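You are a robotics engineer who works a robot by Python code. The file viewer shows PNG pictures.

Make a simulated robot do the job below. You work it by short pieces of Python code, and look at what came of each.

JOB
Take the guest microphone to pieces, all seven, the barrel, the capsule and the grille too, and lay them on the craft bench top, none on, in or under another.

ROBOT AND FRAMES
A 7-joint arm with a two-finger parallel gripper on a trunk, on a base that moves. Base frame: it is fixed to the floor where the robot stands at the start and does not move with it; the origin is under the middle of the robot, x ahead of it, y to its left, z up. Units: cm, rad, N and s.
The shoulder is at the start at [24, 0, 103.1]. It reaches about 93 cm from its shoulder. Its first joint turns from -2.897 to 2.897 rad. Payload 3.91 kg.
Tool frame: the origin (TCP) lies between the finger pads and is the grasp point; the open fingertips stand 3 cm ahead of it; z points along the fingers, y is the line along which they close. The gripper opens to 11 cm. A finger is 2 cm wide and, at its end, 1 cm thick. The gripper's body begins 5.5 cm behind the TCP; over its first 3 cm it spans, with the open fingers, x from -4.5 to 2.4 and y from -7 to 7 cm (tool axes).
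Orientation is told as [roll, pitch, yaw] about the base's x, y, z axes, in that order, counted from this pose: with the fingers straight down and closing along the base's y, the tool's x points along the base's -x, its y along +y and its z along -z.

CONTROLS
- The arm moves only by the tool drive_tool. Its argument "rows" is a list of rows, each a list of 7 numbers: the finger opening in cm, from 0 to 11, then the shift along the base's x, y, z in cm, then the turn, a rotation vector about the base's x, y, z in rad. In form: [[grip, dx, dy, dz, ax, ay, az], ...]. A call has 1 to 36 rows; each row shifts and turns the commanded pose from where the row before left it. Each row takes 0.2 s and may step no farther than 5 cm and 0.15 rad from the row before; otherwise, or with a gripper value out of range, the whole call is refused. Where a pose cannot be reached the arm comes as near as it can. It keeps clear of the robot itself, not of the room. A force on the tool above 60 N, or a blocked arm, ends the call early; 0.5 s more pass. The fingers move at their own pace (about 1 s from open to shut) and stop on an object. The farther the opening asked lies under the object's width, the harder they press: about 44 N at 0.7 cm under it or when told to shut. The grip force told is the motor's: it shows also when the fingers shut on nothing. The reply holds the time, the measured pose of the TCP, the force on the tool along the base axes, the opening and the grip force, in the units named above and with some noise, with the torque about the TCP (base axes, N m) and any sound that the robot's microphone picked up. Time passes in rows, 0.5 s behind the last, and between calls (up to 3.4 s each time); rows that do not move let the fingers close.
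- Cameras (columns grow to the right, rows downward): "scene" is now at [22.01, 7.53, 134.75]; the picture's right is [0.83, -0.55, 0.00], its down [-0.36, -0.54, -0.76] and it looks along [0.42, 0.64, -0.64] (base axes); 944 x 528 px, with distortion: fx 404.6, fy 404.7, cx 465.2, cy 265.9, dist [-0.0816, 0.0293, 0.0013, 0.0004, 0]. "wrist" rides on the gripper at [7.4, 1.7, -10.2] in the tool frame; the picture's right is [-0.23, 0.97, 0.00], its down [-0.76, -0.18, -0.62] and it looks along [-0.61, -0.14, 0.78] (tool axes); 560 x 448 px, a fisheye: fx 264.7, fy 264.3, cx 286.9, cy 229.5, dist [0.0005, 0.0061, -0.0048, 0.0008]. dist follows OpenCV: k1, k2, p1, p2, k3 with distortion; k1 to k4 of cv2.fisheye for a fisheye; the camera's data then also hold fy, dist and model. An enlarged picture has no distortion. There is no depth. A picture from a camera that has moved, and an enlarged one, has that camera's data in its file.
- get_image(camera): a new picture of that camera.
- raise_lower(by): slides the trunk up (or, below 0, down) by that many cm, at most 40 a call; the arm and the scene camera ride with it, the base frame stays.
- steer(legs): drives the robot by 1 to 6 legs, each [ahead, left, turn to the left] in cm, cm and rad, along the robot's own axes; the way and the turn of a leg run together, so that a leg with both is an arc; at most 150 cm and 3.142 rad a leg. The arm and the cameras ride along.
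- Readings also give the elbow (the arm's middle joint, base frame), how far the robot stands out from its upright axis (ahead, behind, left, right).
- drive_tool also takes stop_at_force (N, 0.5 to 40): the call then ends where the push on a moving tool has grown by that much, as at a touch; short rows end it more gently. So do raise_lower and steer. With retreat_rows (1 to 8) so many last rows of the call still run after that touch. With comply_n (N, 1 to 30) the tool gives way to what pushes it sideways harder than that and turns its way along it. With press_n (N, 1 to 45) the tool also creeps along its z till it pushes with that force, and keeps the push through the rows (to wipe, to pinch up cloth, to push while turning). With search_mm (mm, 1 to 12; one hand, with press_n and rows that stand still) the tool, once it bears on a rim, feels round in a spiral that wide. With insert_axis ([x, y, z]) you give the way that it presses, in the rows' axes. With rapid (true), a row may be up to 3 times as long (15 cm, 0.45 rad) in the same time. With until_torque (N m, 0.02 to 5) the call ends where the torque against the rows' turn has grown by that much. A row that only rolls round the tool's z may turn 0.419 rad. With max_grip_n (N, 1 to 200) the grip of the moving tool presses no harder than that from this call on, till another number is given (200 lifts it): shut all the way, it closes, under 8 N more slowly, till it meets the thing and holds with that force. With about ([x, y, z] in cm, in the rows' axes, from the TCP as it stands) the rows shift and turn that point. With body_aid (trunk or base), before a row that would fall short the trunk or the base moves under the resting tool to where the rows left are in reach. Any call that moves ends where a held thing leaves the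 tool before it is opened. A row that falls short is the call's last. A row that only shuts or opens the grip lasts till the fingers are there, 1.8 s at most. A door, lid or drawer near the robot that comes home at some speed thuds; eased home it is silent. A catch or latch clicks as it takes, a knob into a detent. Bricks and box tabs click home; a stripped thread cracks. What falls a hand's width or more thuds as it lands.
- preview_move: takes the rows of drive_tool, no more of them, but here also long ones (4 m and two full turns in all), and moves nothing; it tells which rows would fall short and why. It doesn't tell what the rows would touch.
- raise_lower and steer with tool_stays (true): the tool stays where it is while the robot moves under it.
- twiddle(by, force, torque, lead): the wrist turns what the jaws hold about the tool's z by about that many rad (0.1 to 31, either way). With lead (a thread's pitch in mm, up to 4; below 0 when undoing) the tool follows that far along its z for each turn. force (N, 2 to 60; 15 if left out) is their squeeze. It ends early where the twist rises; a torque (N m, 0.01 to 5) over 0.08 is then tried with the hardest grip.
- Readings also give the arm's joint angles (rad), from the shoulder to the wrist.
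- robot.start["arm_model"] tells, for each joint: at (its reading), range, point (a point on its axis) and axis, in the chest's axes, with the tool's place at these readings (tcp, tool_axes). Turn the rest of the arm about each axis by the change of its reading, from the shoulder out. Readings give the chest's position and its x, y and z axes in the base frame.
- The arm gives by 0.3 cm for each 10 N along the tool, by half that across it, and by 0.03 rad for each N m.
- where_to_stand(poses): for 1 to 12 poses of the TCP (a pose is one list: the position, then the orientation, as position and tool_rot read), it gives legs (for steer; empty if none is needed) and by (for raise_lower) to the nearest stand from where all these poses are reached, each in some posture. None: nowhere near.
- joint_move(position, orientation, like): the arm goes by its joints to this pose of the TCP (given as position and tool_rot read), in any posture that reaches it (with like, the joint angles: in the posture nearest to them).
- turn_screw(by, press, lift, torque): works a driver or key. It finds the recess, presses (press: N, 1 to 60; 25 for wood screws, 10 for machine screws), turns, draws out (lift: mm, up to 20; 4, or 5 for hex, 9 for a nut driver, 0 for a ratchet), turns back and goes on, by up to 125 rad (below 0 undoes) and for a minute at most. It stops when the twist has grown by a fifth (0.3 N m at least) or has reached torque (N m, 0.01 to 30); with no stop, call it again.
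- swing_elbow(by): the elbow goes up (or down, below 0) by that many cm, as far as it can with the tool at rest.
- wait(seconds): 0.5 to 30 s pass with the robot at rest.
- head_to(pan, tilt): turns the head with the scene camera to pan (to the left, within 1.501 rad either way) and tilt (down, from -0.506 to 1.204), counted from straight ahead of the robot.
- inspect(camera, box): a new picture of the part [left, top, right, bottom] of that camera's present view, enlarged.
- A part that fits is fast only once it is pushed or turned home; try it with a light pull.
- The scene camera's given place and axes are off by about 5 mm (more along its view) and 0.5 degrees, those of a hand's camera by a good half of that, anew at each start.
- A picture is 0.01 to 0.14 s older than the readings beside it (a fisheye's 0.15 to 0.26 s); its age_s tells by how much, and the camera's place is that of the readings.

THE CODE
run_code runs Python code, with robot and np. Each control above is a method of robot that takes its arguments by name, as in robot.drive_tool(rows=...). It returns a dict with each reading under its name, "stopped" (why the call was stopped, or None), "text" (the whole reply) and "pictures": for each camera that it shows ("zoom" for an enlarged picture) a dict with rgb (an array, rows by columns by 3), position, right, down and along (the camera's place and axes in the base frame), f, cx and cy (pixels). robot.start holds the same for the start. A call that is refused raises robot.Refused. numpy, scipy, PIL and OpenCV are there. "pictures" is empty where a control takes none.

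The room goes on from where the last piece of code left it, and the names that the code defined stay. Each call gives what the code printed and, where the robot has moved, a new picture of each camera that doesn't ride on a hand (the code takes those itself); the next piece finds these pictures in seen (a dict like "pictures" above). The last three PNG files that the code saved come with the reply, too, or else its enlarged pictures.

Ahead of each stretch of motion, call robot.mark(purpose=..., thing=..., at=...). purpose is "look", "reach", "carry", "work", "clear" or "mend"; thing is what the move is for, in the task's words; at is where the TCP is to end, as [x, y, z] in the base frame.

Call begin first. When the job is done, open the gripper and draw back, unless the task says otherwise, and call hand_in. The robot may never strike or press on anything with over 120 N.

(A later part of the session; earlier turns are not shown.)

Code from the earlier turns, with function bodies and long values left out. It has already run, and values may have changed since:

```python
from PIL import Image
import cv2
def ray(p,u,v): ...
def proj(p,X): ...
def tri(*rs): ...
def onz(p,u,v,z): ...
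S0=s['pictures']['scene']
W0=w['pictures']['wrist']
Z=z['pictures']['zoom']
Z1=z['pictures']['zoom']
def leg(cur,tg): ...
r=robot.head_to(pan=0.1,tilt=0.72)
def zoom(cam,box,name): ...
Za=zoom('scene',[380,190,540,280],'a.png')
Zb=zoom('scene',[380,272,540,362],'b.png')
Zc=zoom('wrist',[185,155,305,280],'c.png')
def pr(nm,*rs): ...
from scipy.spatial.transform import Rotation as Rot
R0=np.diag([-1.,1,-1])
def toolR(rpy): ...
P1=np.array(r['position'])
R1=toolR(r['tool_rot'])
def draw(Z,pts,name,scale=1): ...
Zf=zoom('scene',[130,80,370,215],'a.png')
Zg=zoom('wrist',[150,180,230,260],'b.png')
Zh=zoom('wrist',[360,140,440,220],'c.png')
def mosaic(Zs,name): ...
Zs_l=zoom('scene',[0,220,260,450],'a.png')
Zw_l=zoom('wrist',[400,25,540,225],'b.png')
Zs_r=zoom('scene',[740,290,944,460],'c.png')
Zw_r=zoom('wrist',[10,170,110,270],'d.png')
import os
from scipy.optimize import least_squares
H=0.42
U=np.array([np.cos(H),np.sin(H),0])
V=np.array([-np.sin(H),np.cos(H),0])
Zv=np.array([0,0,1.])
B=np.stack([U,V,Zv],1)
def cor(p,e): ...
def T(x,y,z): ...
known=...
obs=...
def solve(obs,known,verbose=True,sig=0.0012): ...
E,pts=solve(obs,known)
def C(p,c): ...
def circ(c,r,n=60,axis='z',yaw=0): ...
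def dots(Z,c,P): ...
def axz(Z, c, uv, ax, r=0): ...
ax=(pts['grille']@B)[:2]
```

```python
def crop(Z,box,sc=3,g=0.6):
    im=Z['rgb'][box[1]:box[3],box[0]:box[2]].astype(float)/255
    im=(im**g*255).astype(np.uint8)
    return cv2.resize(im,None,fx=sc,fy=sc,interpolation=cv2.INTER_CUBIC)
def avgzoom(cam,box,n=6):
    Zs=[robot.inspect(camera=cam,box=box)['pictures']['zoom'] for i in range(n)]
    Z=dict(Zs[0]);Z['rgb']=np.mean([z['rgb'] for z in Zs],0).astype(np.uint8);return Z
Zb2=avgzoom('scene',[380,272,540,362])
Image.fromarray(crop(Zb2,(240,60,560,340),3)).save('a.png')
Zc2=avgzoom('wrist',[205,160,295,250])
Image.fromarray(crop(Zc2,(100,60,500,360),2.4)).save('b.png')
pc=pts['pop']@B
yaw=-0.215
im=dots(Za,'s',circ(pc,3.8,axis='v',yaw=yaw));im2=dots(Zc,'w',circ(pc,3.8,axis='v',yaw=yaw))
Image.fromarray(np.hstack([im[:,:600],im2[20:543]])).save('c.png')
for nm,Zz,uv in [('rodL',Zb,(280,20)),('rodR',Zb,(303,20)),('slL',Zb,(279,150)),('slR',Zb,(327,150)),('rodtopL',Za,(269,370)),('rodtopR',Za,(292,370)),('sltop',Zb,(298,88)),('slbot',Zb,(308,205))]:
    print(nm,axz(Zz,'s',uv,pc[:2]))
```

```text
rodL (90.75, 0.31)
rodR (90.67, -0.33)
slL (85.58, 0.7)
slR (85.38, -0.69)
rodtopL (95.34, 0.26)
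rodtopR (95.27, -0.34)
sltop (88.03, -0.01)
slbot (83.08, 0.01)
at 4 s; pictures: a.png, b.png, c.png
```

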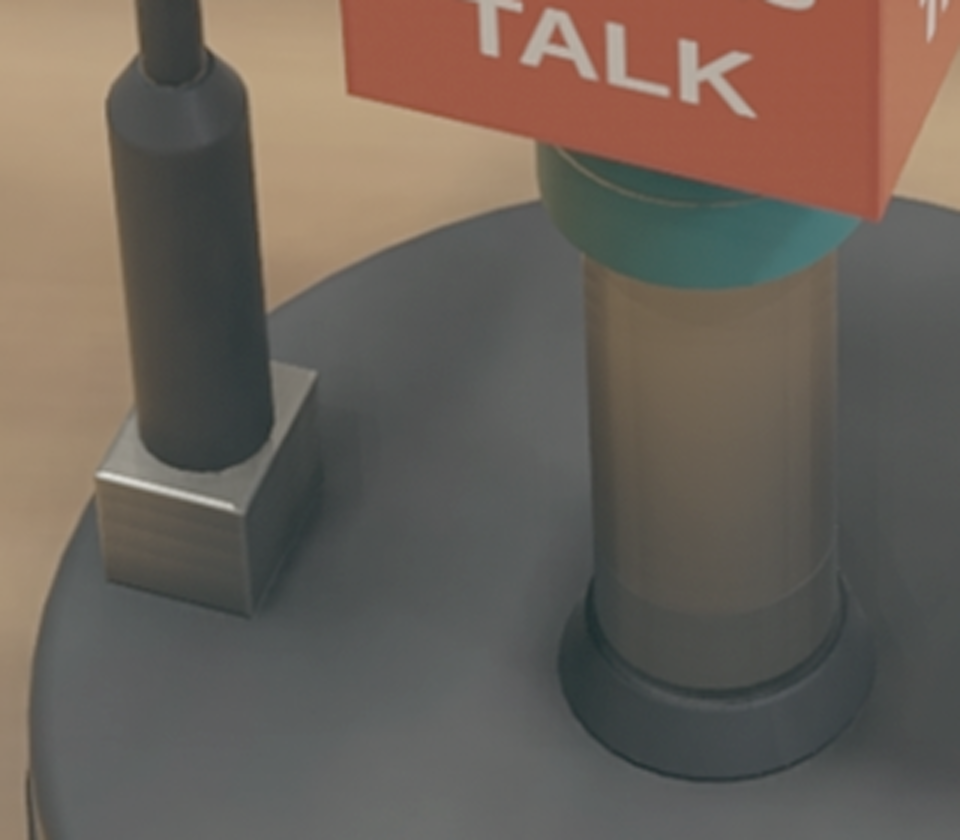

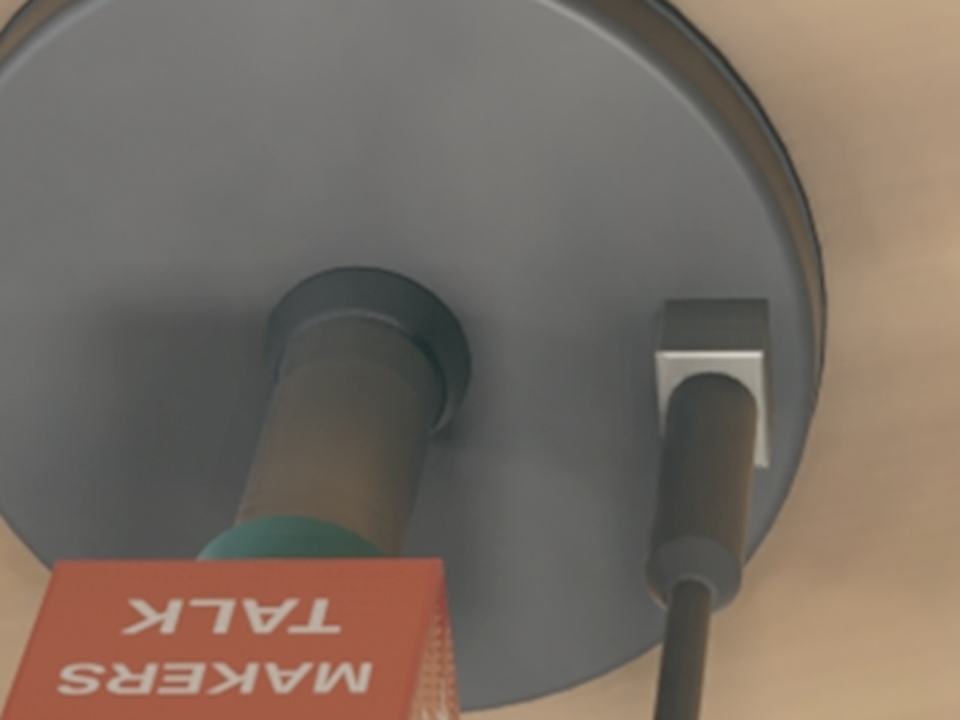

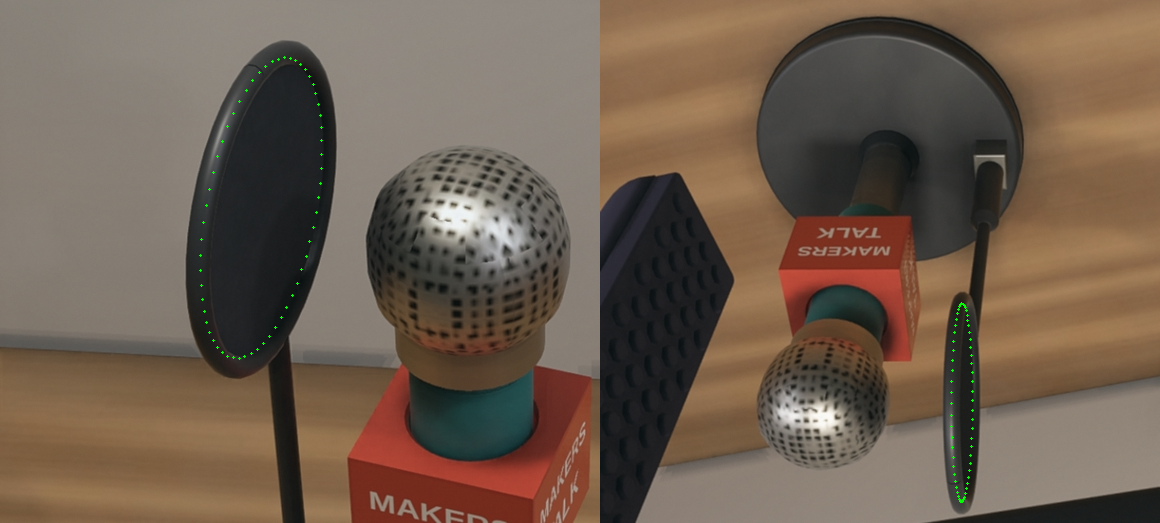

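```python
from scipy.spatial.transform import Slerp
from scipy.interpolate import CubicSpline, PchipInterpolator
state={'r':r}
def pose(r=None):
    r=r or state['r'];return np.array(r['position'],float),toolR(r['tool_rot'])
def Rz(a): return Rot.from_rotvec([0,0,a]).as_matrix()
def Ruv(yaw,tilt=0.):
    # yaw from the robot's heading; tilt about the closing axis: >0 leans the hand toward the camera side
    return Rz(H+yaw)@Rot.from_rotvec([0,-tilt,0]).as_matrix()@R0
def W(p): return B@np.array(p,float)
def mkrows(wps,grip,p0=None,Rs=None,vmax=4.2,wmax=0.135,ease=True,g0=None,nmin=1):
    # wps: list of (pos base, R); corners are rounded; grip: number or function of 0..1
    if p0 is None: p0,Rs=pose()
    Ps=np.array([p0]+[w[0] for w in wps]);Rr=Rot.from_matrix([Rs]+[w[1] for w in wps])
    seg=[max(np.linalg.norm(Ps[i+1]-Ps[i])/vmax,(Rr[i+1]*Rr[i].inv()).magnitude()/wmax,0.3) for i in range(len(wps))]
    tk=np.concatenate([[0],np.cumsum(seg)]);f=PchipInterpolator(tk,Ps) if len(wps)>1 else (lambda t:Ps[0]+np.outer(t/tk[-1],Ps[1]-Ps[0]))
    sl=Slerp(tk,Rr);n=max(int(np.ceil(tk[-1]))+(2 if ease else 0),nmin)
    while True:
        wv=np.ones(n)
        if ease and n>=4: wv[0]=wv[-1]=0.3;wv[1]=wv[-2]=0.7
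        tt=np.clip(np.concatenate([[0],np.cumsum(wv)])/wv.sum()*tk[-1],0,tk[-1])
        P=f(tt);Q=sl(tt);dP=np.diff(P,axis=0);dR=(Q[1:]*Q[:-1].inv()).as_rotvec()
        if np.linalg.norm(dP,axis=1).max()<4.95 and np.linalg.norm(dR,axis=1).max()<0.148: break
        n+=1
    g=[grip((i+1)/n) if callable(grip) else grip for i in range(n)]
    return [[float(g[i])]+[float(x) for x in dP[i]]+[float(x) for x in dR[i]] for i in range(n)]
def show(r):
    p,R=pose(r)
    print('t',r['time_s'],'uvz',p@B,'rot',np.round(r['tool_rot'],3).tolist(),'F',np.array(r['contact_force'])@B,'T',np.array(r['ft_torque'])@B,'w',r['gripper_width'],'ff',r['finger_force'],'\n  q',r['joint angles'],'elbow',np.array(r['elbow'])@B,'stopped',r['stopped'])
    std=('time_s','position','tool_rot','contact_force','ft_torque','gripper_width','finger_force','joint angles','elbow','trunk','robot x','stands out','chest','head pan')
    for l in r['text'].split('\n'):
        if not l.startswith(std): print('  >',l)
def drive(rows,**k):
    r=robot.drive_tool(rows=rows,**k);state['r']=r;show(r);return r
AM=robot.start['arm_model']
def fk(q,chest=None):
    M=np.eye(4);out=[]
    for i in range(7):
        ax_=np.array(AM['axis'][i]);pt=np.array(AM['point'][i]);out.append((M@np.append(pt,1))[:3])
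        Rj=Rot.from_rotvec(ax_/np.linalg.norm(ax_)*(q[i]-AM['at'][i])).as_matrix();Tj=np.eye(4);Tj[:3,:3]=Rj;Tj[:3,3]=pt-Rj@pt;M=M@Tj
    return (M@np.append(AM['tcp'],1))[:3],M[:3,:3]@np.array(AM['tool_axes']).T,np.array(out)
lo,hi=np.array(AM['range']).T
def ik(p,R,q0,dz=0):
    ch=np.array(state['r']['chest position'])+[0,0,dz];pl=(p-ch)@B;Rl=B.T@R
    def res(q):
        a,b,_=fk(q);return np.concatenate([a-pl,20*Rot.from_matrix(b@Rl.T).as_rotvec(),0.05*(q-q0),0.5*np.maximum(0,q-hi+0.25),0.5*np.maximum(0,lo+0.25-q)])
    so=least_squares(res,np.clip(q0,lo+1e-3,hi-1e-3),bounds=(lo,hi));return so.x,np.linalg.norm(so.fun[:6]),fk(so.x)[2]+ch@B
AY=-0.22
Aa=np.array([np.cos(AY),np.sin(AY),0]);Ab=np.array([-np.sin(AY),np.cos(AY),0])
th=0.9
Rg=Ruv(AY-np.pi/2,th);print('tool axes uvz',(B.T@Rg).T)
sleeve=np.array([pc[0],pc[1],86.0]);d=(B.T@Rg)[:,2]
Pg=W(sleeve-d*2.4);Ppre=W(sleeve-d*7.5)
q=np.array(r['joint angles'])
for dz in (0,10): print(ik(Pg,Rg,q,dz)[:2],ik(Pg,Rg,q,dz)[2][[3,5]])
rows=mkrows([(Ppre,Rg),(Pg,Rg)],4);print(len(rows))
print(robot.preview_move(rows=rows)['text'])
```

```text
tool axes uvz [[ 0.14  0.61 -0.78]
 [ 0.98 -0.22  0.  ]
 [-0.17 -0.76 -0.62]]
(array([-0.02,  2.04, -2.32,  1.42, -1.13,  1.88, -0.26]), np.float64(0.001208073528807432)) [[ 72.37  31.8  117.44]
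 [ 90.45  57.98 100.23]]
(array([-0.04,  1.84, -2.34,  1.36, -1.24,  1.81, -0.2 ]), np.float64(0.0007946961875843829)) [[ 74.5   32.54 120.4 ]
 [ 90.45  57.99 100.23]]
18
would fall short: row 6 (row 6: joint 2, 6 at its end (1 is at the shoulder); short by 1.6 cm and 0.087 rad; another posture of the arm reaches the last pose; with body_aid the robot looks for a place from which the rows are in reach)
at 4 s; pictures: scene
```

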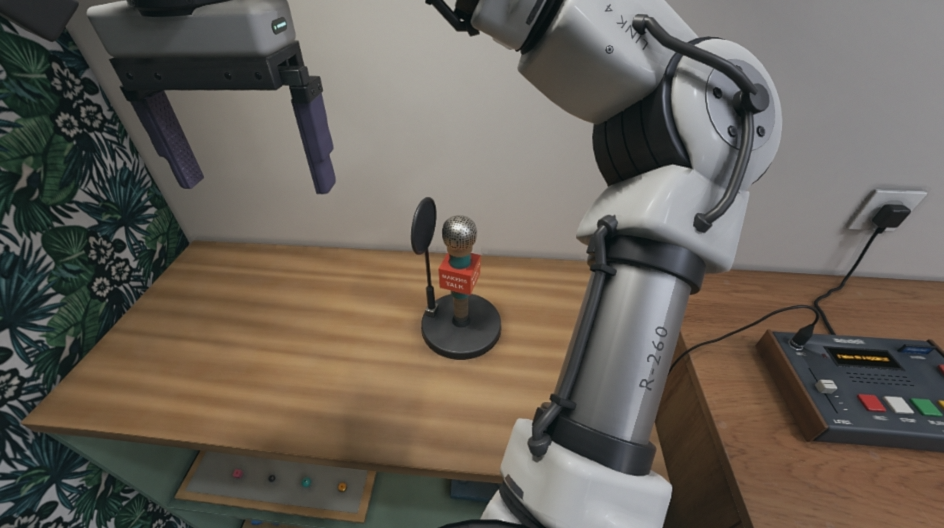

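```python
def popplan(th,mid,fy,ft):
    Rg=Ruv(AY-np.pi/2,th);d=(B.T@Rg)[:,2]
    Pg=W(sleeve-d*2.45);Ppre=W(sleeve-d*7.0)
    rows=mkrows([(W(mid),Ruv((AY-np.pi/2)*fy,th*ft)),(Ppre,Rg)],4)
    r2=mkrows([(Pg,Rg),(Pg+[0,0,4],Rg)],4,p0=Ppre,Rs=Rg,ease=False)
    return rows,r2,Rg,Pg,Ppre
for th in (0.8,0.9):
  for mid,fy,ft in [((80,52,103),0.6,0.2),((82,52,104),0.7,0.1),((80,51,100),0.6,0.3)]:
    rows,r2,Rg,Pg,Ppre=popplan(th,mid,fy,ft)
    print(th,mid,len(rows),robot.preview_move(rows=rows+r2)['text'])
```

```text
0.8 (80, 52, 103) 18 every row is in reach
0.8 (82, 52, 104) 18 every row is in reach
0.8 (80, 51, 100) 17 every row is in reach
0.9 (80, 52, 103) 18 every row is in reach
0.9 (82, 52, 104) 19 every row is in reach
0.9 (80, 51, 100) 18 every row is in reach
at 4 s; pictures: scene
```

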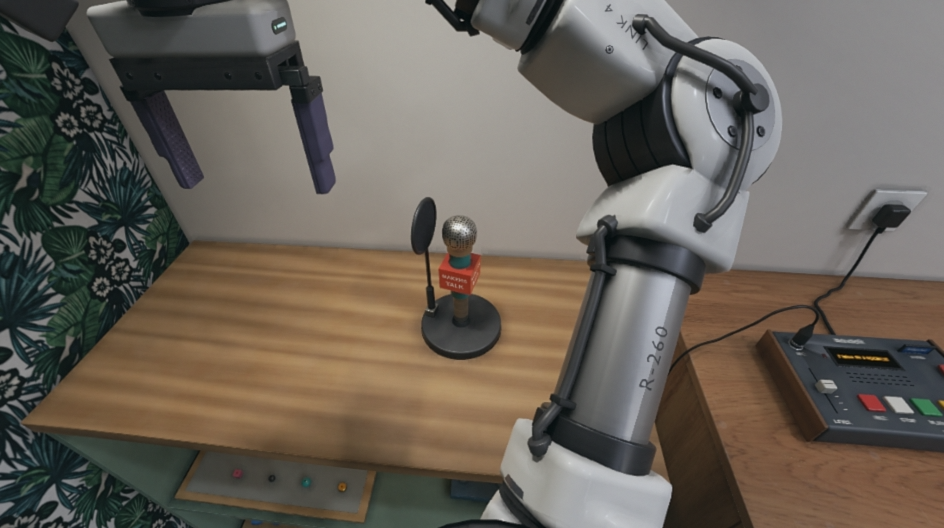

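```python
def cyl(c,r,z0,z1): return np.vstack([circ([c[0],c[1],z],r,16) for z in np.linspace(z0,z1,max(2,int((z1-z0)/0.7)+1))])
def sph(c,r): return np.vstack([circ([c[0],c[1],c[2]+r*np.sin(a)],r*np.cos(a),16) for a in np.linspace(-1.5,1.5,9)])
OB={'pop':np.vstack([circ(pc,4.25,40,'v',AY),circ(pc,2,12,'v',AY),cyl(pc,0.35,88,96.3)]),'sleeve':cyl(pc,0.7,81.5,88),
 'grille':sph(pts['grille']@B,2.5),'flag':cyl(ax,3.5,91,95),'barrel':cyl(ax,1.6,88.5,98),'stem':cyl(ax,1.2,81.5,88.5),'foot':np.vstack([cyl(ax,7,79.5,81.5),cyl(ax,4,81,81.5)])}
BENCH=79.5
def boxes(g):
    h=g/2
    return {'f1':([-1,h,0.5],[1,h+1,3]),'f2':([-1,-h-1,0.5],[1,-h,3]),'f1u':([-1.1,h,-5.5],[1.1,h+1.9,0.5]),'f2u':([-1.1,-h-1.9,-5.5],[1.1,-h,0.5]),
     'body':([-4.5,-7.3,-8.5],[2.4,7.3,-5.5]),'body2':([-5,-7.5,-12],[4,7.5,-8.5]),'cam':([4,-2,-14.5],[10.5,5,-8]),'wrist':([-5.5,-5.5,-27],[5.5,5.5,-12])}
def clear(rows,p0=None,Rs=None,skip=(),g=None):
    if p0 is None: p0,Rs=pose()
    p=p0.copy();R=Rs.copy();best={}
    for i,rw in enumerate(rows):
        for k in range(3):
            p=p+np.array(rw[1:4])/3;R=Rot.from_rotvec(np.array(rw[4:])/3).as_matrix()@R
            for bn,(a,b) in boxes(g or rw[0]).items():
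                a=np.array(a);b=np.array(b)
                cs=np.array([[x,y,z] for x in(a[0],b[0]) for y in(a[1],b[1]) for z in(a[2],b[2])])@R.T+p
                dd={'bench':cs[:,2].min()-BENCH,'wall':104.5-(cs@U).max()}
                for on,Pn in OB.items():
                    if on in skip: continue
                    L=(Pn-p)@R;dd[on]=np.linalg.norm(np.maximum(0,np.maximum(a-L,L-b)),axis=1).min()
                for on,dv in dd.items():
                    if on not in best or dv<best[on][0]: best[on]=(round(float(dv),1),bn,i)
    print({k:v for k,v in best.items() if v[0]<8})
rows,r2,Rg,Pg,Ppre=popplan(0.9,(81,52,102),0.6,0.25)
for i,rw in enumerate(rows): rw[0]=float(max(4,11-7*(i+1)/8))
clear(rows);clear(r2,Ppre,Rg)
pv=robot.preview_move(rows=rows+r2)['text'];print(pv)
if 'every row' in pv:
    robot.mark(purpose='reach',thing='pop screen of the guest microphone',at=Pg.tolist())
    r=drive(rows)
    W2=robot.get_image(camera='wrist')['pictures']['wrist'];Image.fromarray(W2['rgb']).save('w.png')
    Zw2=zoom('wrist',[200,130,380,310],'b.png')
```

```text
{'bench': (7.6, 'cam', 17), 'wall': (6.0, 'wrist', 17), 'pop': (2.9, 'f2', 17), 'sleeve': (2.8, 'f1', 17), 'flag': (5.0, 'f1', 17), 'barrel': (6.6, 'f2', 17), 'stem': (7.0, 'f1', 17), 'foot': (6.6, 'f1', 17)}
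{'bench': (5.1, 'cam', 1), 'wall': (6.3, 'wrist', 0), 'pop': (1.7, 'f2', 2), 'sleeve': (1.3, 'f1', 0), 'grille': (6.7, 'body', 2), 'flag': (1.5, 'f1', 2), 'barrel': (3.2, 'f1', 2), 'stem': (3.6, 'f1', 2), 'foot': (3.8, 'f2', 0)}
every row is in reach
t 8.7 uvz [87.63 45.72 90.39] rot [-0.005, -0.9, -1.368] F [ 0.81  0.84 -0.5 ] T [-0.03  0.05  0.  ] w 4.05 ff 0.0 
  q [-0.063, 1.997, -2.217, 1.293, -1.164, 2.014, -0.283] elbow [ 72.67  33.4  116.18] stopped None
  > joints allow a turn about the tool's z of: [3.316, -2.618]
at 9 s; pictures: scene, w.png, b.png
```

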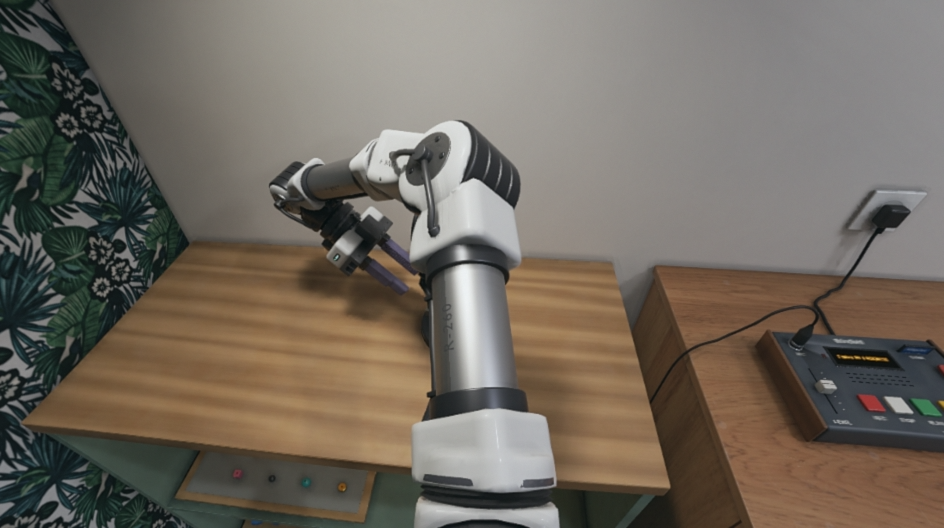

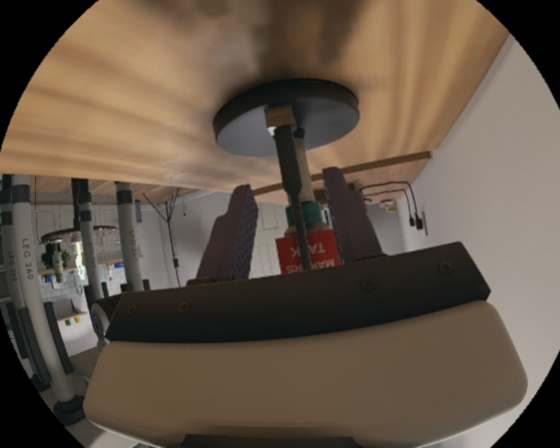

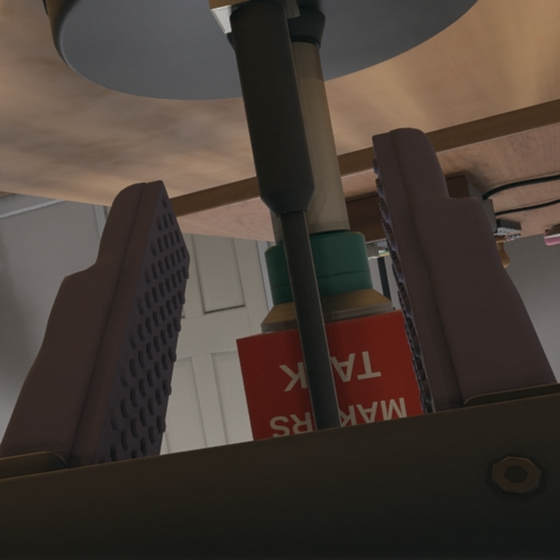

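```python
Zw3=avgzoom('wrist',[235,85,345,195],3)
model=np.vstack([circ([pc[0],pc[1],z],0.7,24) for z in (83.05,87.5)]+[circ([pc[0],pc[1],z],0.32,12) for z in (88,92)]+[circ([ax[0],ax[1],z],rr,40) for z,rr in ((81.5,1.6),(88.5,1.6),(79.5,7))]+[pts[k][None] for k in ('stfl','stfr','sbfl','fbfl','fbfr')])
Image.fromarray(np.hstack([dots(Zw3,'w',model),dots(Zw2,'w',model)])).save('a.png')
Image.fromarray(crop(Zw3,(100,0,460,360),2.6)).save('b.png')
```

```text
at 9 s; pictures: a.png, b.png
```

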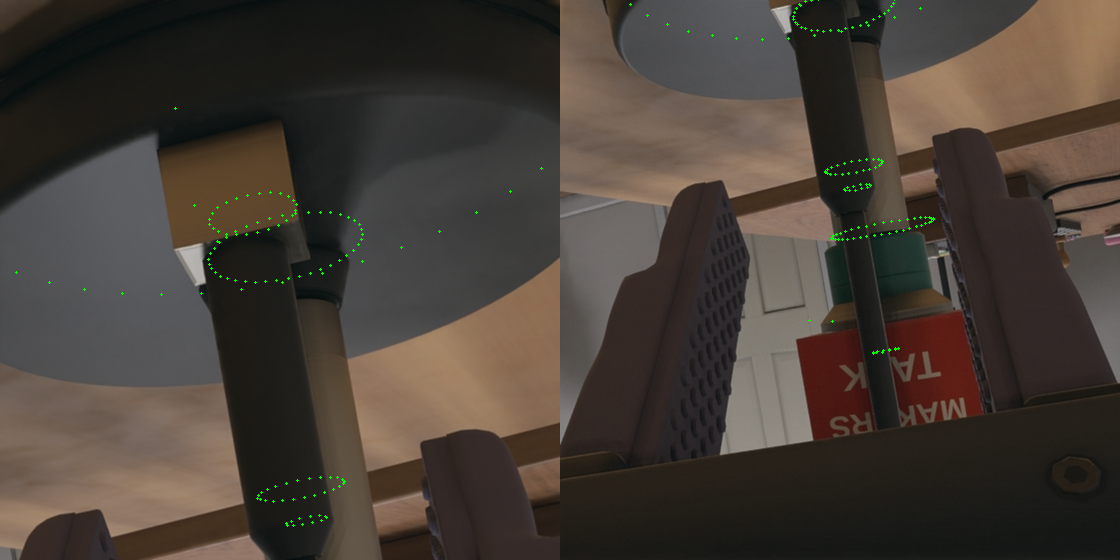

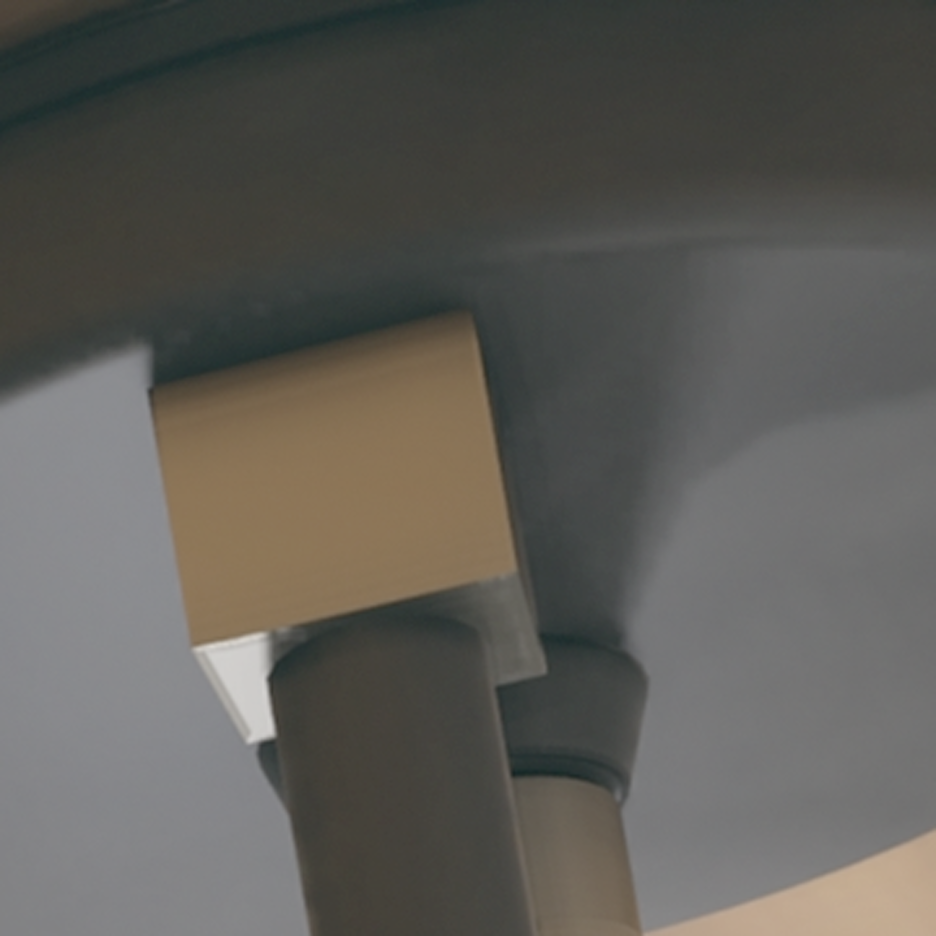

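```python
obs['stfl'].append(('w',Zw3,(173.3,248.6)));obs['stfr'].append(('w',Zw3,(195.2,285.6)));obs['sbfl'].append(('w',Zw3,(157.5,149.8)))
obs['fbfl'].append(('w',Zw2,(236,338)))
obs['stbr']=[('w',Zw3,(310,258)),('s',Zb,(346,184))]
obs['stbl']=[('w',Zw3,(298,220)),('w',Zc2,(100+768/2.4,60+466/2.4))]
obs['fbbl']=[('w',Zw2,(402,310))]
fb=obs.pop('fbbl')
E,pts=solve(obs,known)
ax=(pts['grille']@B)[:2];pc=pts['pop']@B
sc=np.mean([pts[k] for k in('stfl','stfr','stbr','stbl')],0)@B;print('socket centre',sc,'pop',pc)
for nm,Zz,uv in [('slL',Zw3,(228,420)),('slR',Zw3,(313,410)),('slL2',Zw3,(245,520)),('slR2',Zw3,(330,510)),('top',Zw2,(291,210))]:
    print(nm,axz(Zz,'w',uv,pc[:2]))
for nm,Zz,uv in [('barL',Zw2,(268,270)),('barR',Zw2,(368,260)),('ledgeL',Zw2,(261,324)),('ledgeR',Zw2,(392,302))]:
    print(nm,axz(Zz,'w',uv,ax))
```

```text
cost 16.2315133907098 s [-0.26 -0.77  0.  ] [ 0.16  0.41 -1.3 ] w [ 0.25 -0.01 -0.37] [-0.17  0.05  0.07]
grille [ 85.27  35.28 100.68] [0.05, 0.06, 0.09]
ftfl [83.52 38.28 95.15] [0.01, 0.02, 0.06]
ftfr [82.39 33.4  95.19] [0.02, 0.02, 0.02]
ftbr [87.31 32.35 95.17] [0.0, 0.01]
fbfl [83.34 38.29 91.35] [0.04, 0.07, 0.18, 0.04]
fbfr [82.37 33.37 91.25] [0.1, 0.04, 0.08]
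pop [ 86.32  40.56 100.74] [0.05, 0.02, 0.06]
stfl [85.53 41.56 83.63] [0.05, 0.04, 0.01]
stfr [85.21 40.06 83.65] [0.09, 0.07, 0.01]
sbfl [85.53 41.54 82.07] [0.07, 0.04, 0.01]
bfl [59.56 98.88 79.98] [0.11, 0.07]
bbl [102.71  99.41  80.83] [0.16, 0.09]
bfr [61.43  4.93 79.4 ] [0.04, 0.03]
rec [ 73.4  -24.15  84.7 ] [0.13, 0.05, 0.09, 0.18]
play [ 73.58 -31.1   84.72] [0.07, 0.09, 0.03]
stbr [87.09 39.55 83.61] [0.0, 0.0]
stbl [87.44 41.17 83.67] [0.01, 0.01]
[0.07, 0.17, 0.04, 0.04, 0.01, 0.04, 0.08]
socket centre [86.32 40.59 83.64] pop [ 86.32  40.56 100.74]
slL (86.2, -0.72)
slR (86.29, 0.63)
slL2 (87.82, -0.73)
slR2 (87.9, 0.62)
top (88.51, -0.01)
barL (89.46, -1.67)
barR (89.7, 1.44)
ledgeL (91.09, -2.18)
ledgeR (91.11, 1.93)
at 9 s; pictures: none, as the robot has not moved
```

```python
BENCH=80.0
sleeve=np.array([86.30,40.58,86.3]);d=(B.T@Rg)[:,2]
Pg=W(sleeve-d*2.45)
p,R=pose();print(p@B,Ppre@B)
rows=mkrows([(Pg,Rg)],4.0,vmax=2.0)
robot.mark(purpose='reach',thing='pop screen of the guest microphone',at=Pg.tolist())
r=drive(rows+[[0,0,0,0,0,0,0]],max_grip_n=25)
Zw4=zoom('wrist',[200,110,380,290],'a.png')
```

```text
[87.63 45.72 90.39] [87.73 45.83 90.35]
t 11.9 uvz [86.96 42.6  87.77] rot [0.009, -0.897, -1.377] F [ 5.62  1.54 -0.1 ] T [0.03 0.01 0.02] w 1.23 ff 23.1 
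  q [0.019, 2.002, -2.222, 1.422, -1.187, 1.937, -0.236] elbow [ 72.81  30.67 116.15] stopped None
  > joints allow a turn about the tool's z of: [3.316, -2.793]
at 12 s; pictures: scene, a.png
```

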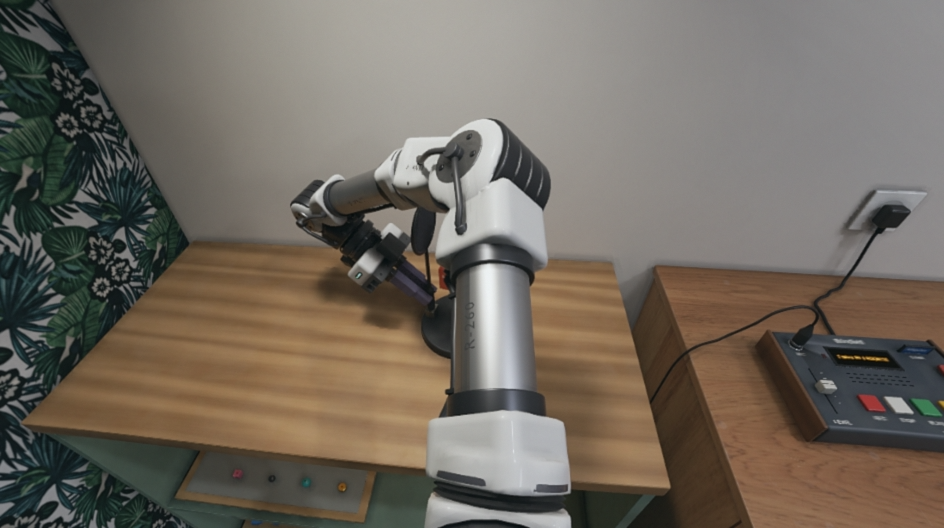

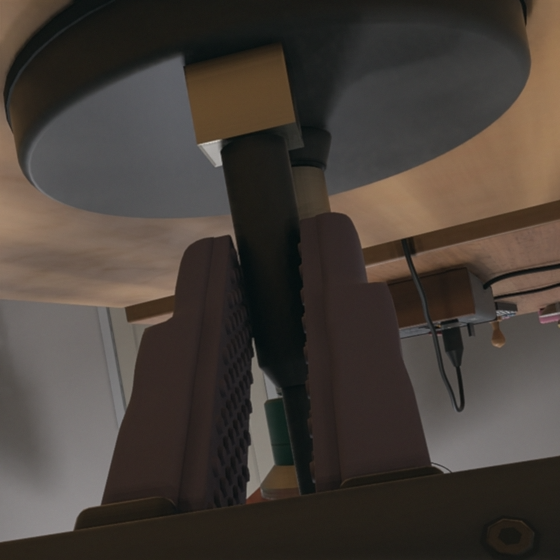

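```python
def row(g,duvz=(0,0,0),rot=(0,0,0)): return [float(g)]+[float(x) for x in W(duvz)]+[float(x) for x in W(rot)]
Pgrip,Rgrip=pose()
robot.mark(purpose='work',thing='pop screen of the guest microphone',at=(Pg+[0,0,3]).tolist())
rows=[row(0,(0.07,0.01,0.1))]+[row(0,(0,0,0.2))]*3+[row(0,(0,0,0.4))]*6
r=drive(rows,stop_at_force=9)
Zw5=zoom('wrist',[200,70,380,250],'a.png')
```

```text
t 14.3 uvz [86.68 42.65 90.95] rot [0.005, -0.897, -1.373] F [-0.3   0.79 -0.5 ] T [ 0.01  0.02 -0.02] w 1.23 ff 23.0 
  q [0.03, 2.049, -2.196, 1.424, -1.166, 1.976, -0.26] elbow [ 72.14  30.21 118.33] stopped None
  > joints allow a turn about the tool's z of: [3.316, -2.618]
  > heard: pop
at 14 s; pictures: scene, a.png
```

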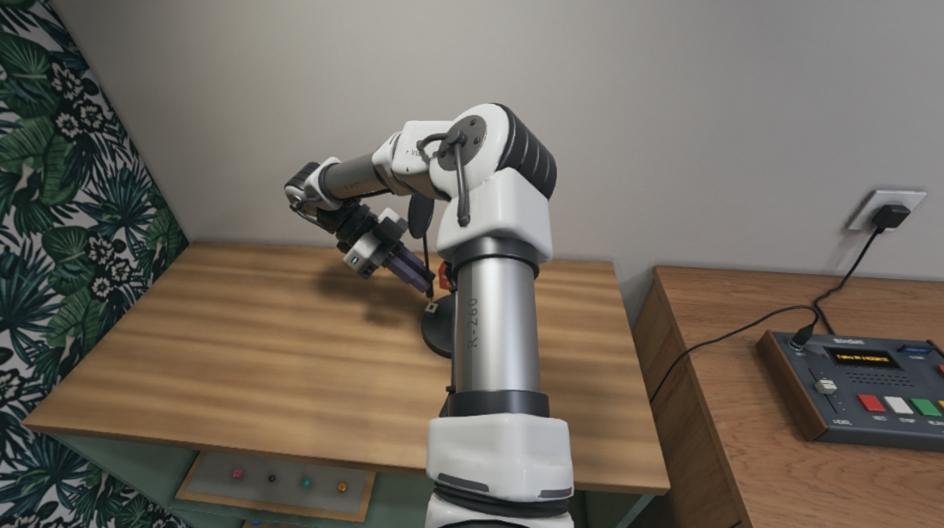

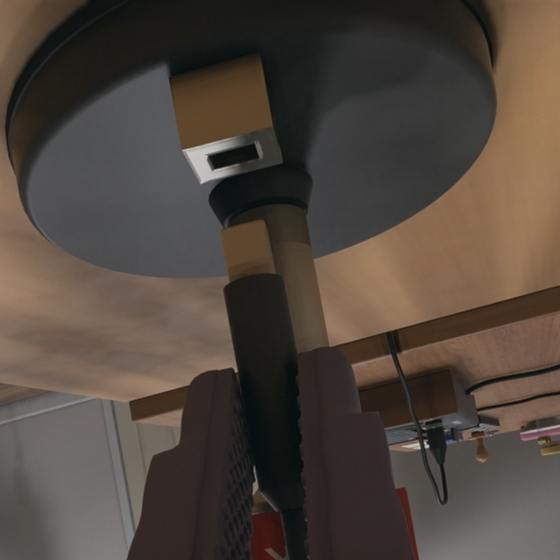

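```python
def heldclear(rows,Ph,skip=(),p0=None,Rs=None):
    if p0 is None: p0,Rs=pose()
    p=p0.copy();R=Rs.copy();best={}
    for i,rw in enumerate(rows):
        for k in range(3):
            p=p+np.array(rw[1:4])/3;R=Rot.from_rotvec(np.array(rw[4:])/3).as_matrix()@R
            X=Ph@R.T+p;dd={'bench':X[:,2].min()-BENCH}
            for on,Pn in OB.items():
                if on not in skip: dd[on]=np.linalg.norm(X[:,None]-Pn[None],axis=2).min()
            for on,dv in dd.items():
                if on not in best or dv<best[on][0]: best[on]=(round(float(dv),1),i)
    print('held',{k:v for k,v in best.items() if v[0]<8})
pc[2]=101.1;ax=np.array([85.27,35.28])
popP=np.vstack([circ(pc,4.25,40,'v',AY),circ(pc,2,12,'v',AY),cyl(pc,0.35,88,96.8),cyl(pc,0.7,83.65,88),cyl(pc,0.4,82.4,83.6)])
Ph=(popP-Pg)@Rg
OB={'grille':sph([ax[0],ax[1],101.1],2.5),'flag':cyl(ax,3.5,91.5,95.5),'barrel':cyl(ax,1.6,89,98),'stem':cyl(ax,1.2,82,89),'foot':np.vstack([cyl(ax,7,80,82),cyl(ax,4,81.5,82),cyl(pc,1.2,82,83.65)])}
Rl=Ruv(-np.pi/2,-0.70);dl=(B.T@Rl)[:,2]
Pl=W(np.array([87.0,68.0,BENCH+1.05])-dl*2.45)
rows=mkrows([(W([87,52,92.5]),Ruv(-1.72,0.55)),(W([87,63.5,89.5]),Ruv(-1.6,-0.3)),(Pl+[0,0,1.3],Rl)],0)
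print(len(rows));clear(rows,g=1.3);heldclear(rows,Ph)
pv=robot.preview_move(rows=rows+[row(0,(0,0,-1.5))])['text'];print(pv)
if 'every row' in pv:
    robot.mark(purpose='carry',thing='pop screen of the guest microphone',at=Pl.tolist())
    r=drive(rows)
    Zw6=zoom('wrist',[140,80,440,330],'a.png')
```

```text
14
{'bench': (1.3, 'f2', 13), 'wall': (7.3, 'wrist', 0), 'grille': (7.0, 'wrist', 13), 'flag': (2.2, 'f1', 0), 'barrel': (3.4, 'f1', 0), 'stem': (3.9, 'f1', 0), 'foot': (4.7, 'f1', 0)}
held {'bench': (1.6, 13), 'grille': (3.2, 0), 'flag': (1.9, 0), 'barrel': (3.7, 0), 'stem': (4.1, 0), 'foot': (1.9, 0)}
every row is in reach
t 17.4 uvz [87.16 65.81 87.02] rot [0.003, 0.561, -1.159] F [ 0.49  0.11 -0.5 ] T [0.01 0.01 0.  ] w 1.23 ff 22.8 
  q [0.305, 1.669, -1.632, 1.623, -1.316, 0.963, -0.305] elbow [ 74.55  21.15 106.82] stopped stopped in row 14: the arm was blocked (forearm on something outside); the commanded pose is now the measured one
  > joints allow a turn about the tool's z of: [3.665, -2.618]
  > the forearm leant on something, up to 28 N
  > stops so far: 1
  > stopped in row 14: the arm was blocked (forearm on something outside); the commanded pose is now the measured one
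at 17 s; pictures: scene, a.png
```

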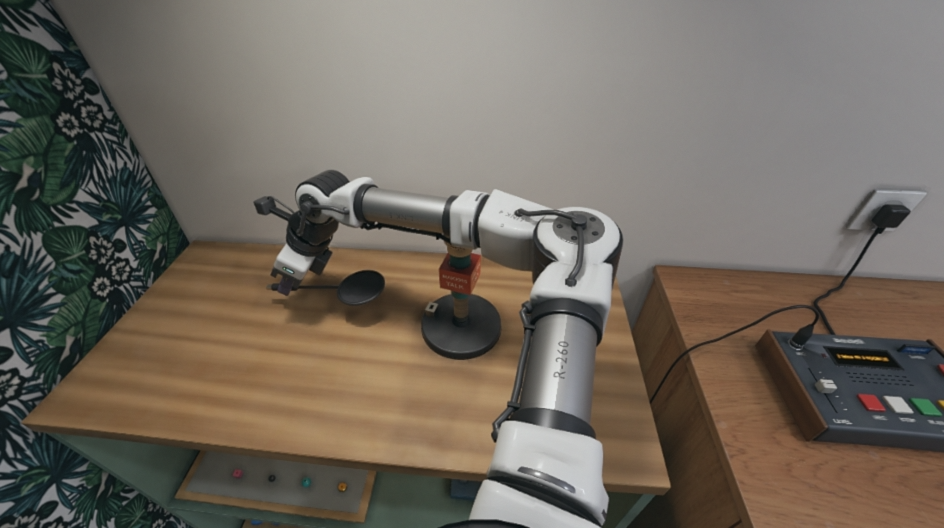

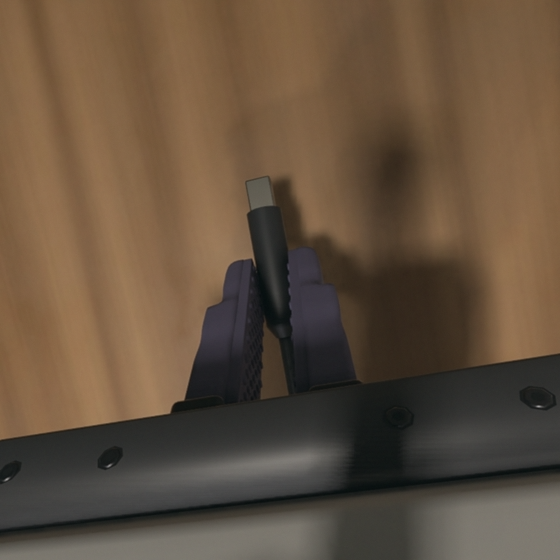

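```python
Zb3=avgzoom('scene',[380,272,540,362],2);Za3=avgzoom('scene',[380,190,540,280],2)
Image.fromarray(np.vstack([Za3['rgb'][150:],((Zb3['rgb'].astype(float)+Zb2['rgb'])/2).astype(np.uint8)])).save('a.png')
print(Zb3['position'],Zb2['position'],state['r']['chest position'])
q=np.array(state['r']['joint angles']);ch=np.array(state['r']['chest position'])@B
a,b,J=fk(q);print(J+ch,a+ch)
```

```text
[ 25.48  43.56 134.55] [ 25.59  43.58 134.55] [15.08, 37.92, 103.14]
[[ 39.23  28.48 113.14]
 [ 39.23  28.48 103.14]
 [ 49.48  25.25 104.2 ]
 [ 74.48  21.07 106.45]
 [ 80.83  31.31 106.03]
 [ 87.08  54.92 104.41]
 [ 87.12  58.64  98.48]] [87.2  65.83 87.06]
at 17 s; pictures: a.png
```

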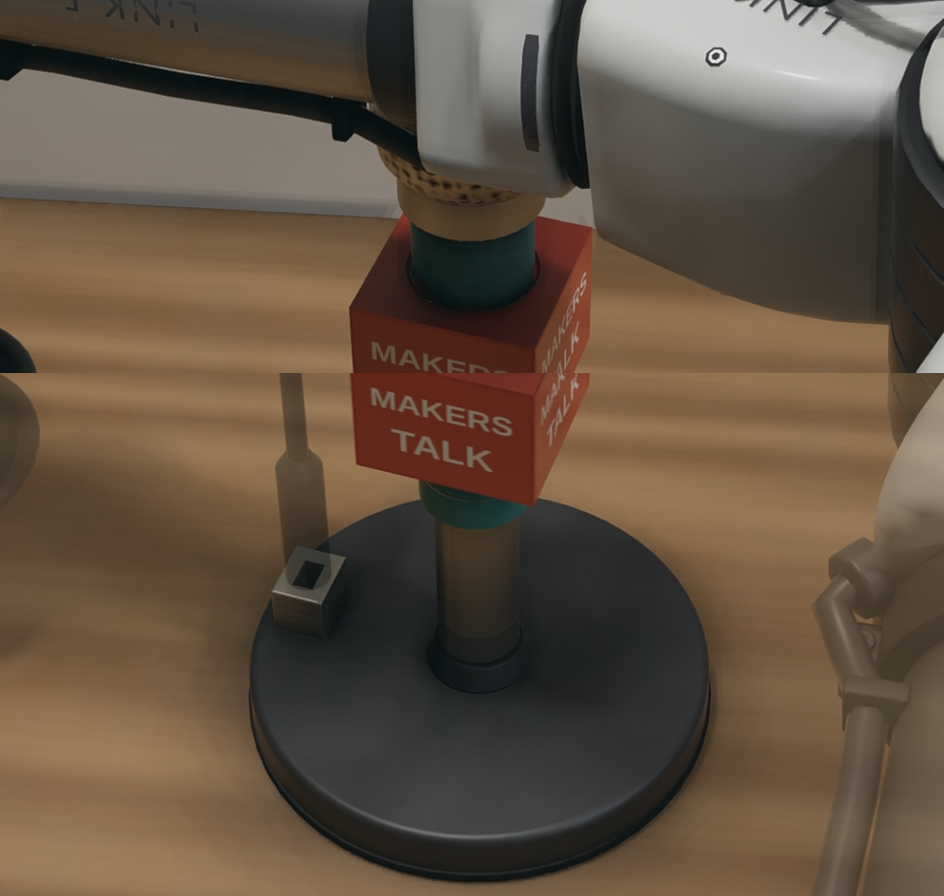

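```python
rows_prev=rows
robot.mark(purpose='mend',thing='forearm clear of the guest microphone',at=state['r']['position'])
r=robot.swing_elbow(by=13);state['r']=r;show(r)
def simq(rows,q=None,ch=None):
    q=np.array(state['r']['joint angles'] if q is None else q,float)
    p,R,_=fk(q);out=[]
    for rw in rows:
        for k in range(2):
            p=p+np.array(rw[1:4])@B/2;R=Rot.from_rotvec(np.array(rw[4:])@B/2).as_matrix()@R
            for it in range(4):
                a,b,_=fk(q);e=np.concatenate([p-a,20*Rot.from_matrix(R@b.T).as_rotvec()])
                Jm=np.zeros((6,7))
                for j in range(7):
                    dq=q.copy();dq[j]+=1e-4;a2,b2,_=fk(dq);Jm[:,j]=np.concatenate([a2-a,20*Rot.from_matrix(b2@b.T).as_rotvec()])/1e-4
                dq=np.linalg.pinv(Jm)@e;bad=((q+dq>hi)|(q+dq<lo))
                if bad.any(): Jm[:,bad]=0;dq=np.linalg.pinv(Jm)@e
                q=np.clip(q+dq,lo,hi)
        out.append(q.copy())
    return np.array(out)
def armclear(rows,q=None):
    Q=simq(rows,q);ch=np.array(state['r']['chest position'])@B;best={}
    for i,qq in enumerate(Q):
        J=fk(qq)[2]+ch;L=np.vstack([np.linspace(J[2],J[3],12),np.linspace(J[3],J[4],6),np.linspace(J[4],J[5],12)])@B.T
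        dd={'bench':L[:,2].min()-BENCH}
        for on,Pn in OB.items(): dd[on]=np.linalg.norm(L[:,None]-Pn[None],axis=2).min()
        for on,dv in dd.items():
            if on not in best or dv<best[on][0]: best[on]=(round(float(dv),1),i)
    print('arm axis',{k:v for k,v in best.items() if v[0]<16},'end q',Q[-1],'elbow',fk(Q[-1])[2][3]+ch)
armclear(rows_prev[:12],[0.03,2.049,-2.196,1.424,-1.166,1.976,-0.26])
p,R=pose()
rows=mkrows([(Pl+[0,0,0.9],Rl)],0,vmax=2.0,wmax=0.08)
armclear(rows+[row(0,(0,0,-1))]);heldclear(rows,Ph)
```

```text
t 18.9 uvz [87.19 65.73 86.88] rot [-0.001, 0.557, -1.163] F [-0.84 -0.17 -0.6 ] T [ 0.05 -0.02 -0.02] w 1.23 ff 23.3 
  q [0.171, 2.093, -2.105, 1.621, -0.63, 0.599, -0.656] elbow [ 71.39  25.78 119.47] stopped None
  > the forearm leant on something, up to 14 N
  > stops so far: 1
arm axis {'grille': (4.1, 11), 'flag': (10.7, 11), 'barrel': (8.7, 11)} end q [ 0.3   1.75 -1.73  1.63 -1.21  0.86 -0.34] elbow [ 74.2   21.38 108.93]
arm axis {'grille': (5.1, 4), 'flag': (10.0, 4), 'barrel': (9.0, 4)} end q [ 0.22  1.95 -2.08  1.65 -0.65  0.45 -0.75] elbow [ 73.18  24.11 114.7 ]
held {'bench': (1.2, 3), 'foot': (6.6, 2)}
at 19 s; pictures: scene
```

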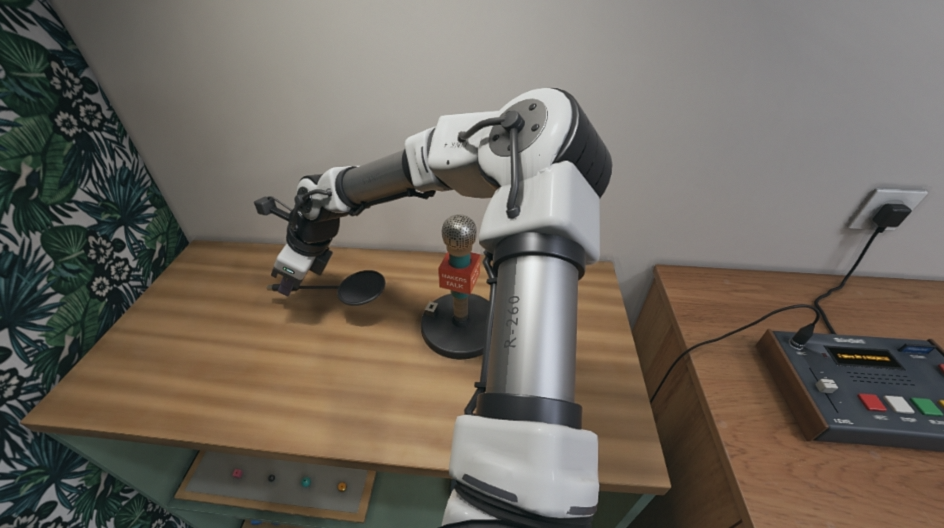

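```python
for uu,vv in [(80,68),(76,68),(78,73),(74,70)]:
    Pl=W(np.array([uu,vv,BENCH+1.05])-dl*2.45)
    rows=mkrows([(Pl+[0,0,0.9],Rl)],0,vmax=3.5,wmax=0.08)
    print(uu,vv,len(rows));armclear(rows+[row(0,(0,0,-1))]);heldclear(rows,Ph)
```

```text
80 68 5
arm axis {'grille': (9.1, 5), 'flag': (12.5, 5), 'barrel': (12.2, 5)} end q [ 0.21  2.09 -2.14  1.89 -0.68  0.26 -0.61] elbow [ 71.45  24.79 119.  ]
held {'bench': (1.2, 4), 'foot': (6.7, 2)}
76 68 6
arm axis {'grille': (10.6, 1), 'flag': (14.4, 6), 'barrel': (14.3, 2)} end q [ 0.19  2.15 -2.17  2.01 -0.82  0.17 -0.41] elbow [ 70.43  25.59 121.04]
held {'bench': (1.2, 5), 'foot': (6.9, 1)}
78 73 6
arm axis {'grille': (10.7, 0), 'flag': (15.6, 1), 'barrel': (14.6, 0)} end q [ 0.05  2.12 -2.21  1.84 -0.68  0.21 -0.5 ] elbow [ 71.23  29.9  119.81]
held {'bench': (1.2, 5), 'foot': (7.2, 0)}
74 70 6
arm axis {'grille': (10.7, 0), 'flag': (15.5, 1), 'barrel': (14.6, 0)} end q [ 0.13  2.16 -2.17  2.02 -1.09  0.15 -0.09] elbow [ 70.41  27.46 121.29]
held {'bench': (1.2, 5), 'foot': (7.1, 0)}
at 19 s; pictures: none, as the robot has not moved
```

```python
Pl=W(np.array([80,73,BENCH+1.05])-dl*2.45)
rows=mkrows([(Pl+[0,0,0.8],Rl)],0,vmax=3.0,wmax=0.08)
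armclear(rows+[row(0,(0,0,-1))]);heldclear(rows,Ph)
pv=robot.preview_move(rows=rows+[row(0,(0,0,-1.5))])['text'];print(pv)
if 'every row' in pv:
    robot.mark(purpose='carry',thing='pop screen of the guest microphone',at=Pl.tolist())
    r=drive(rows)
    if r['stopped'] is None:
        r=drive([row(0,(0,0,-0.2))]*7,stop_at_force=2.5)
    Zs=zoom('scene',[190,250,400,370],'a.png');print(Pl@B)
```

```text
arm axis {'grille': (10.6, 0), 'flag': (15.2, 6), 'barrel': (14.5, 1)} end q [ 0.07  2.07 -2.18  1.78 -0.68  0.27 -0.54] elbow [ 71.94  29.31 118.43]
held {'bench': (1.1, 5), 'foot': (7.2, 0)}
every row is in reach
t 20.5 uvz [80.04 71.27 83.81] rot [-0.001, 0.7, -1.154] F [ 0.31 -0.03  0.  ] T [ 0.04  0.   -0.02] w 1.23 ff 23.1 
  q [0.157, 1.957, -2.009, 1.789, -1.068, 0.394, -0.244] elbow [ 73.54  26.38 115.59] stopped None
  > joints allow a turn about the tool's z of: [3.84, -2.793]
  > stops so far: 1
t 22.3 uvz [79.98 71.37 82.97] rot [-0.002, 0.7, -1.154] F [-0.09  0.04  0.4 ] T [0.01 0.01 0.02] w 1.23 ff 22.7 
  q [0.148, 1.948, -2.026, 1.785, -1.079, 0.38, -0.243] elbow [ 73.25  26.58 114.6 ] stopped stopped in row 6: the force on the tool changed by as much as was asked; the commanded pose now lies on the row's line, as far along as the tool got
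  > joints allow a turn about the tool's z of: [4.014, -2.793]
  > stops so far: 1
  > stopped in row 6: the force on the tool changed by as much as was asked; the commanded pose now lies on the row's line, as far along as the tool got
[80.   71.42 82.92]
at 22 s; pictures: scene, a.png
```

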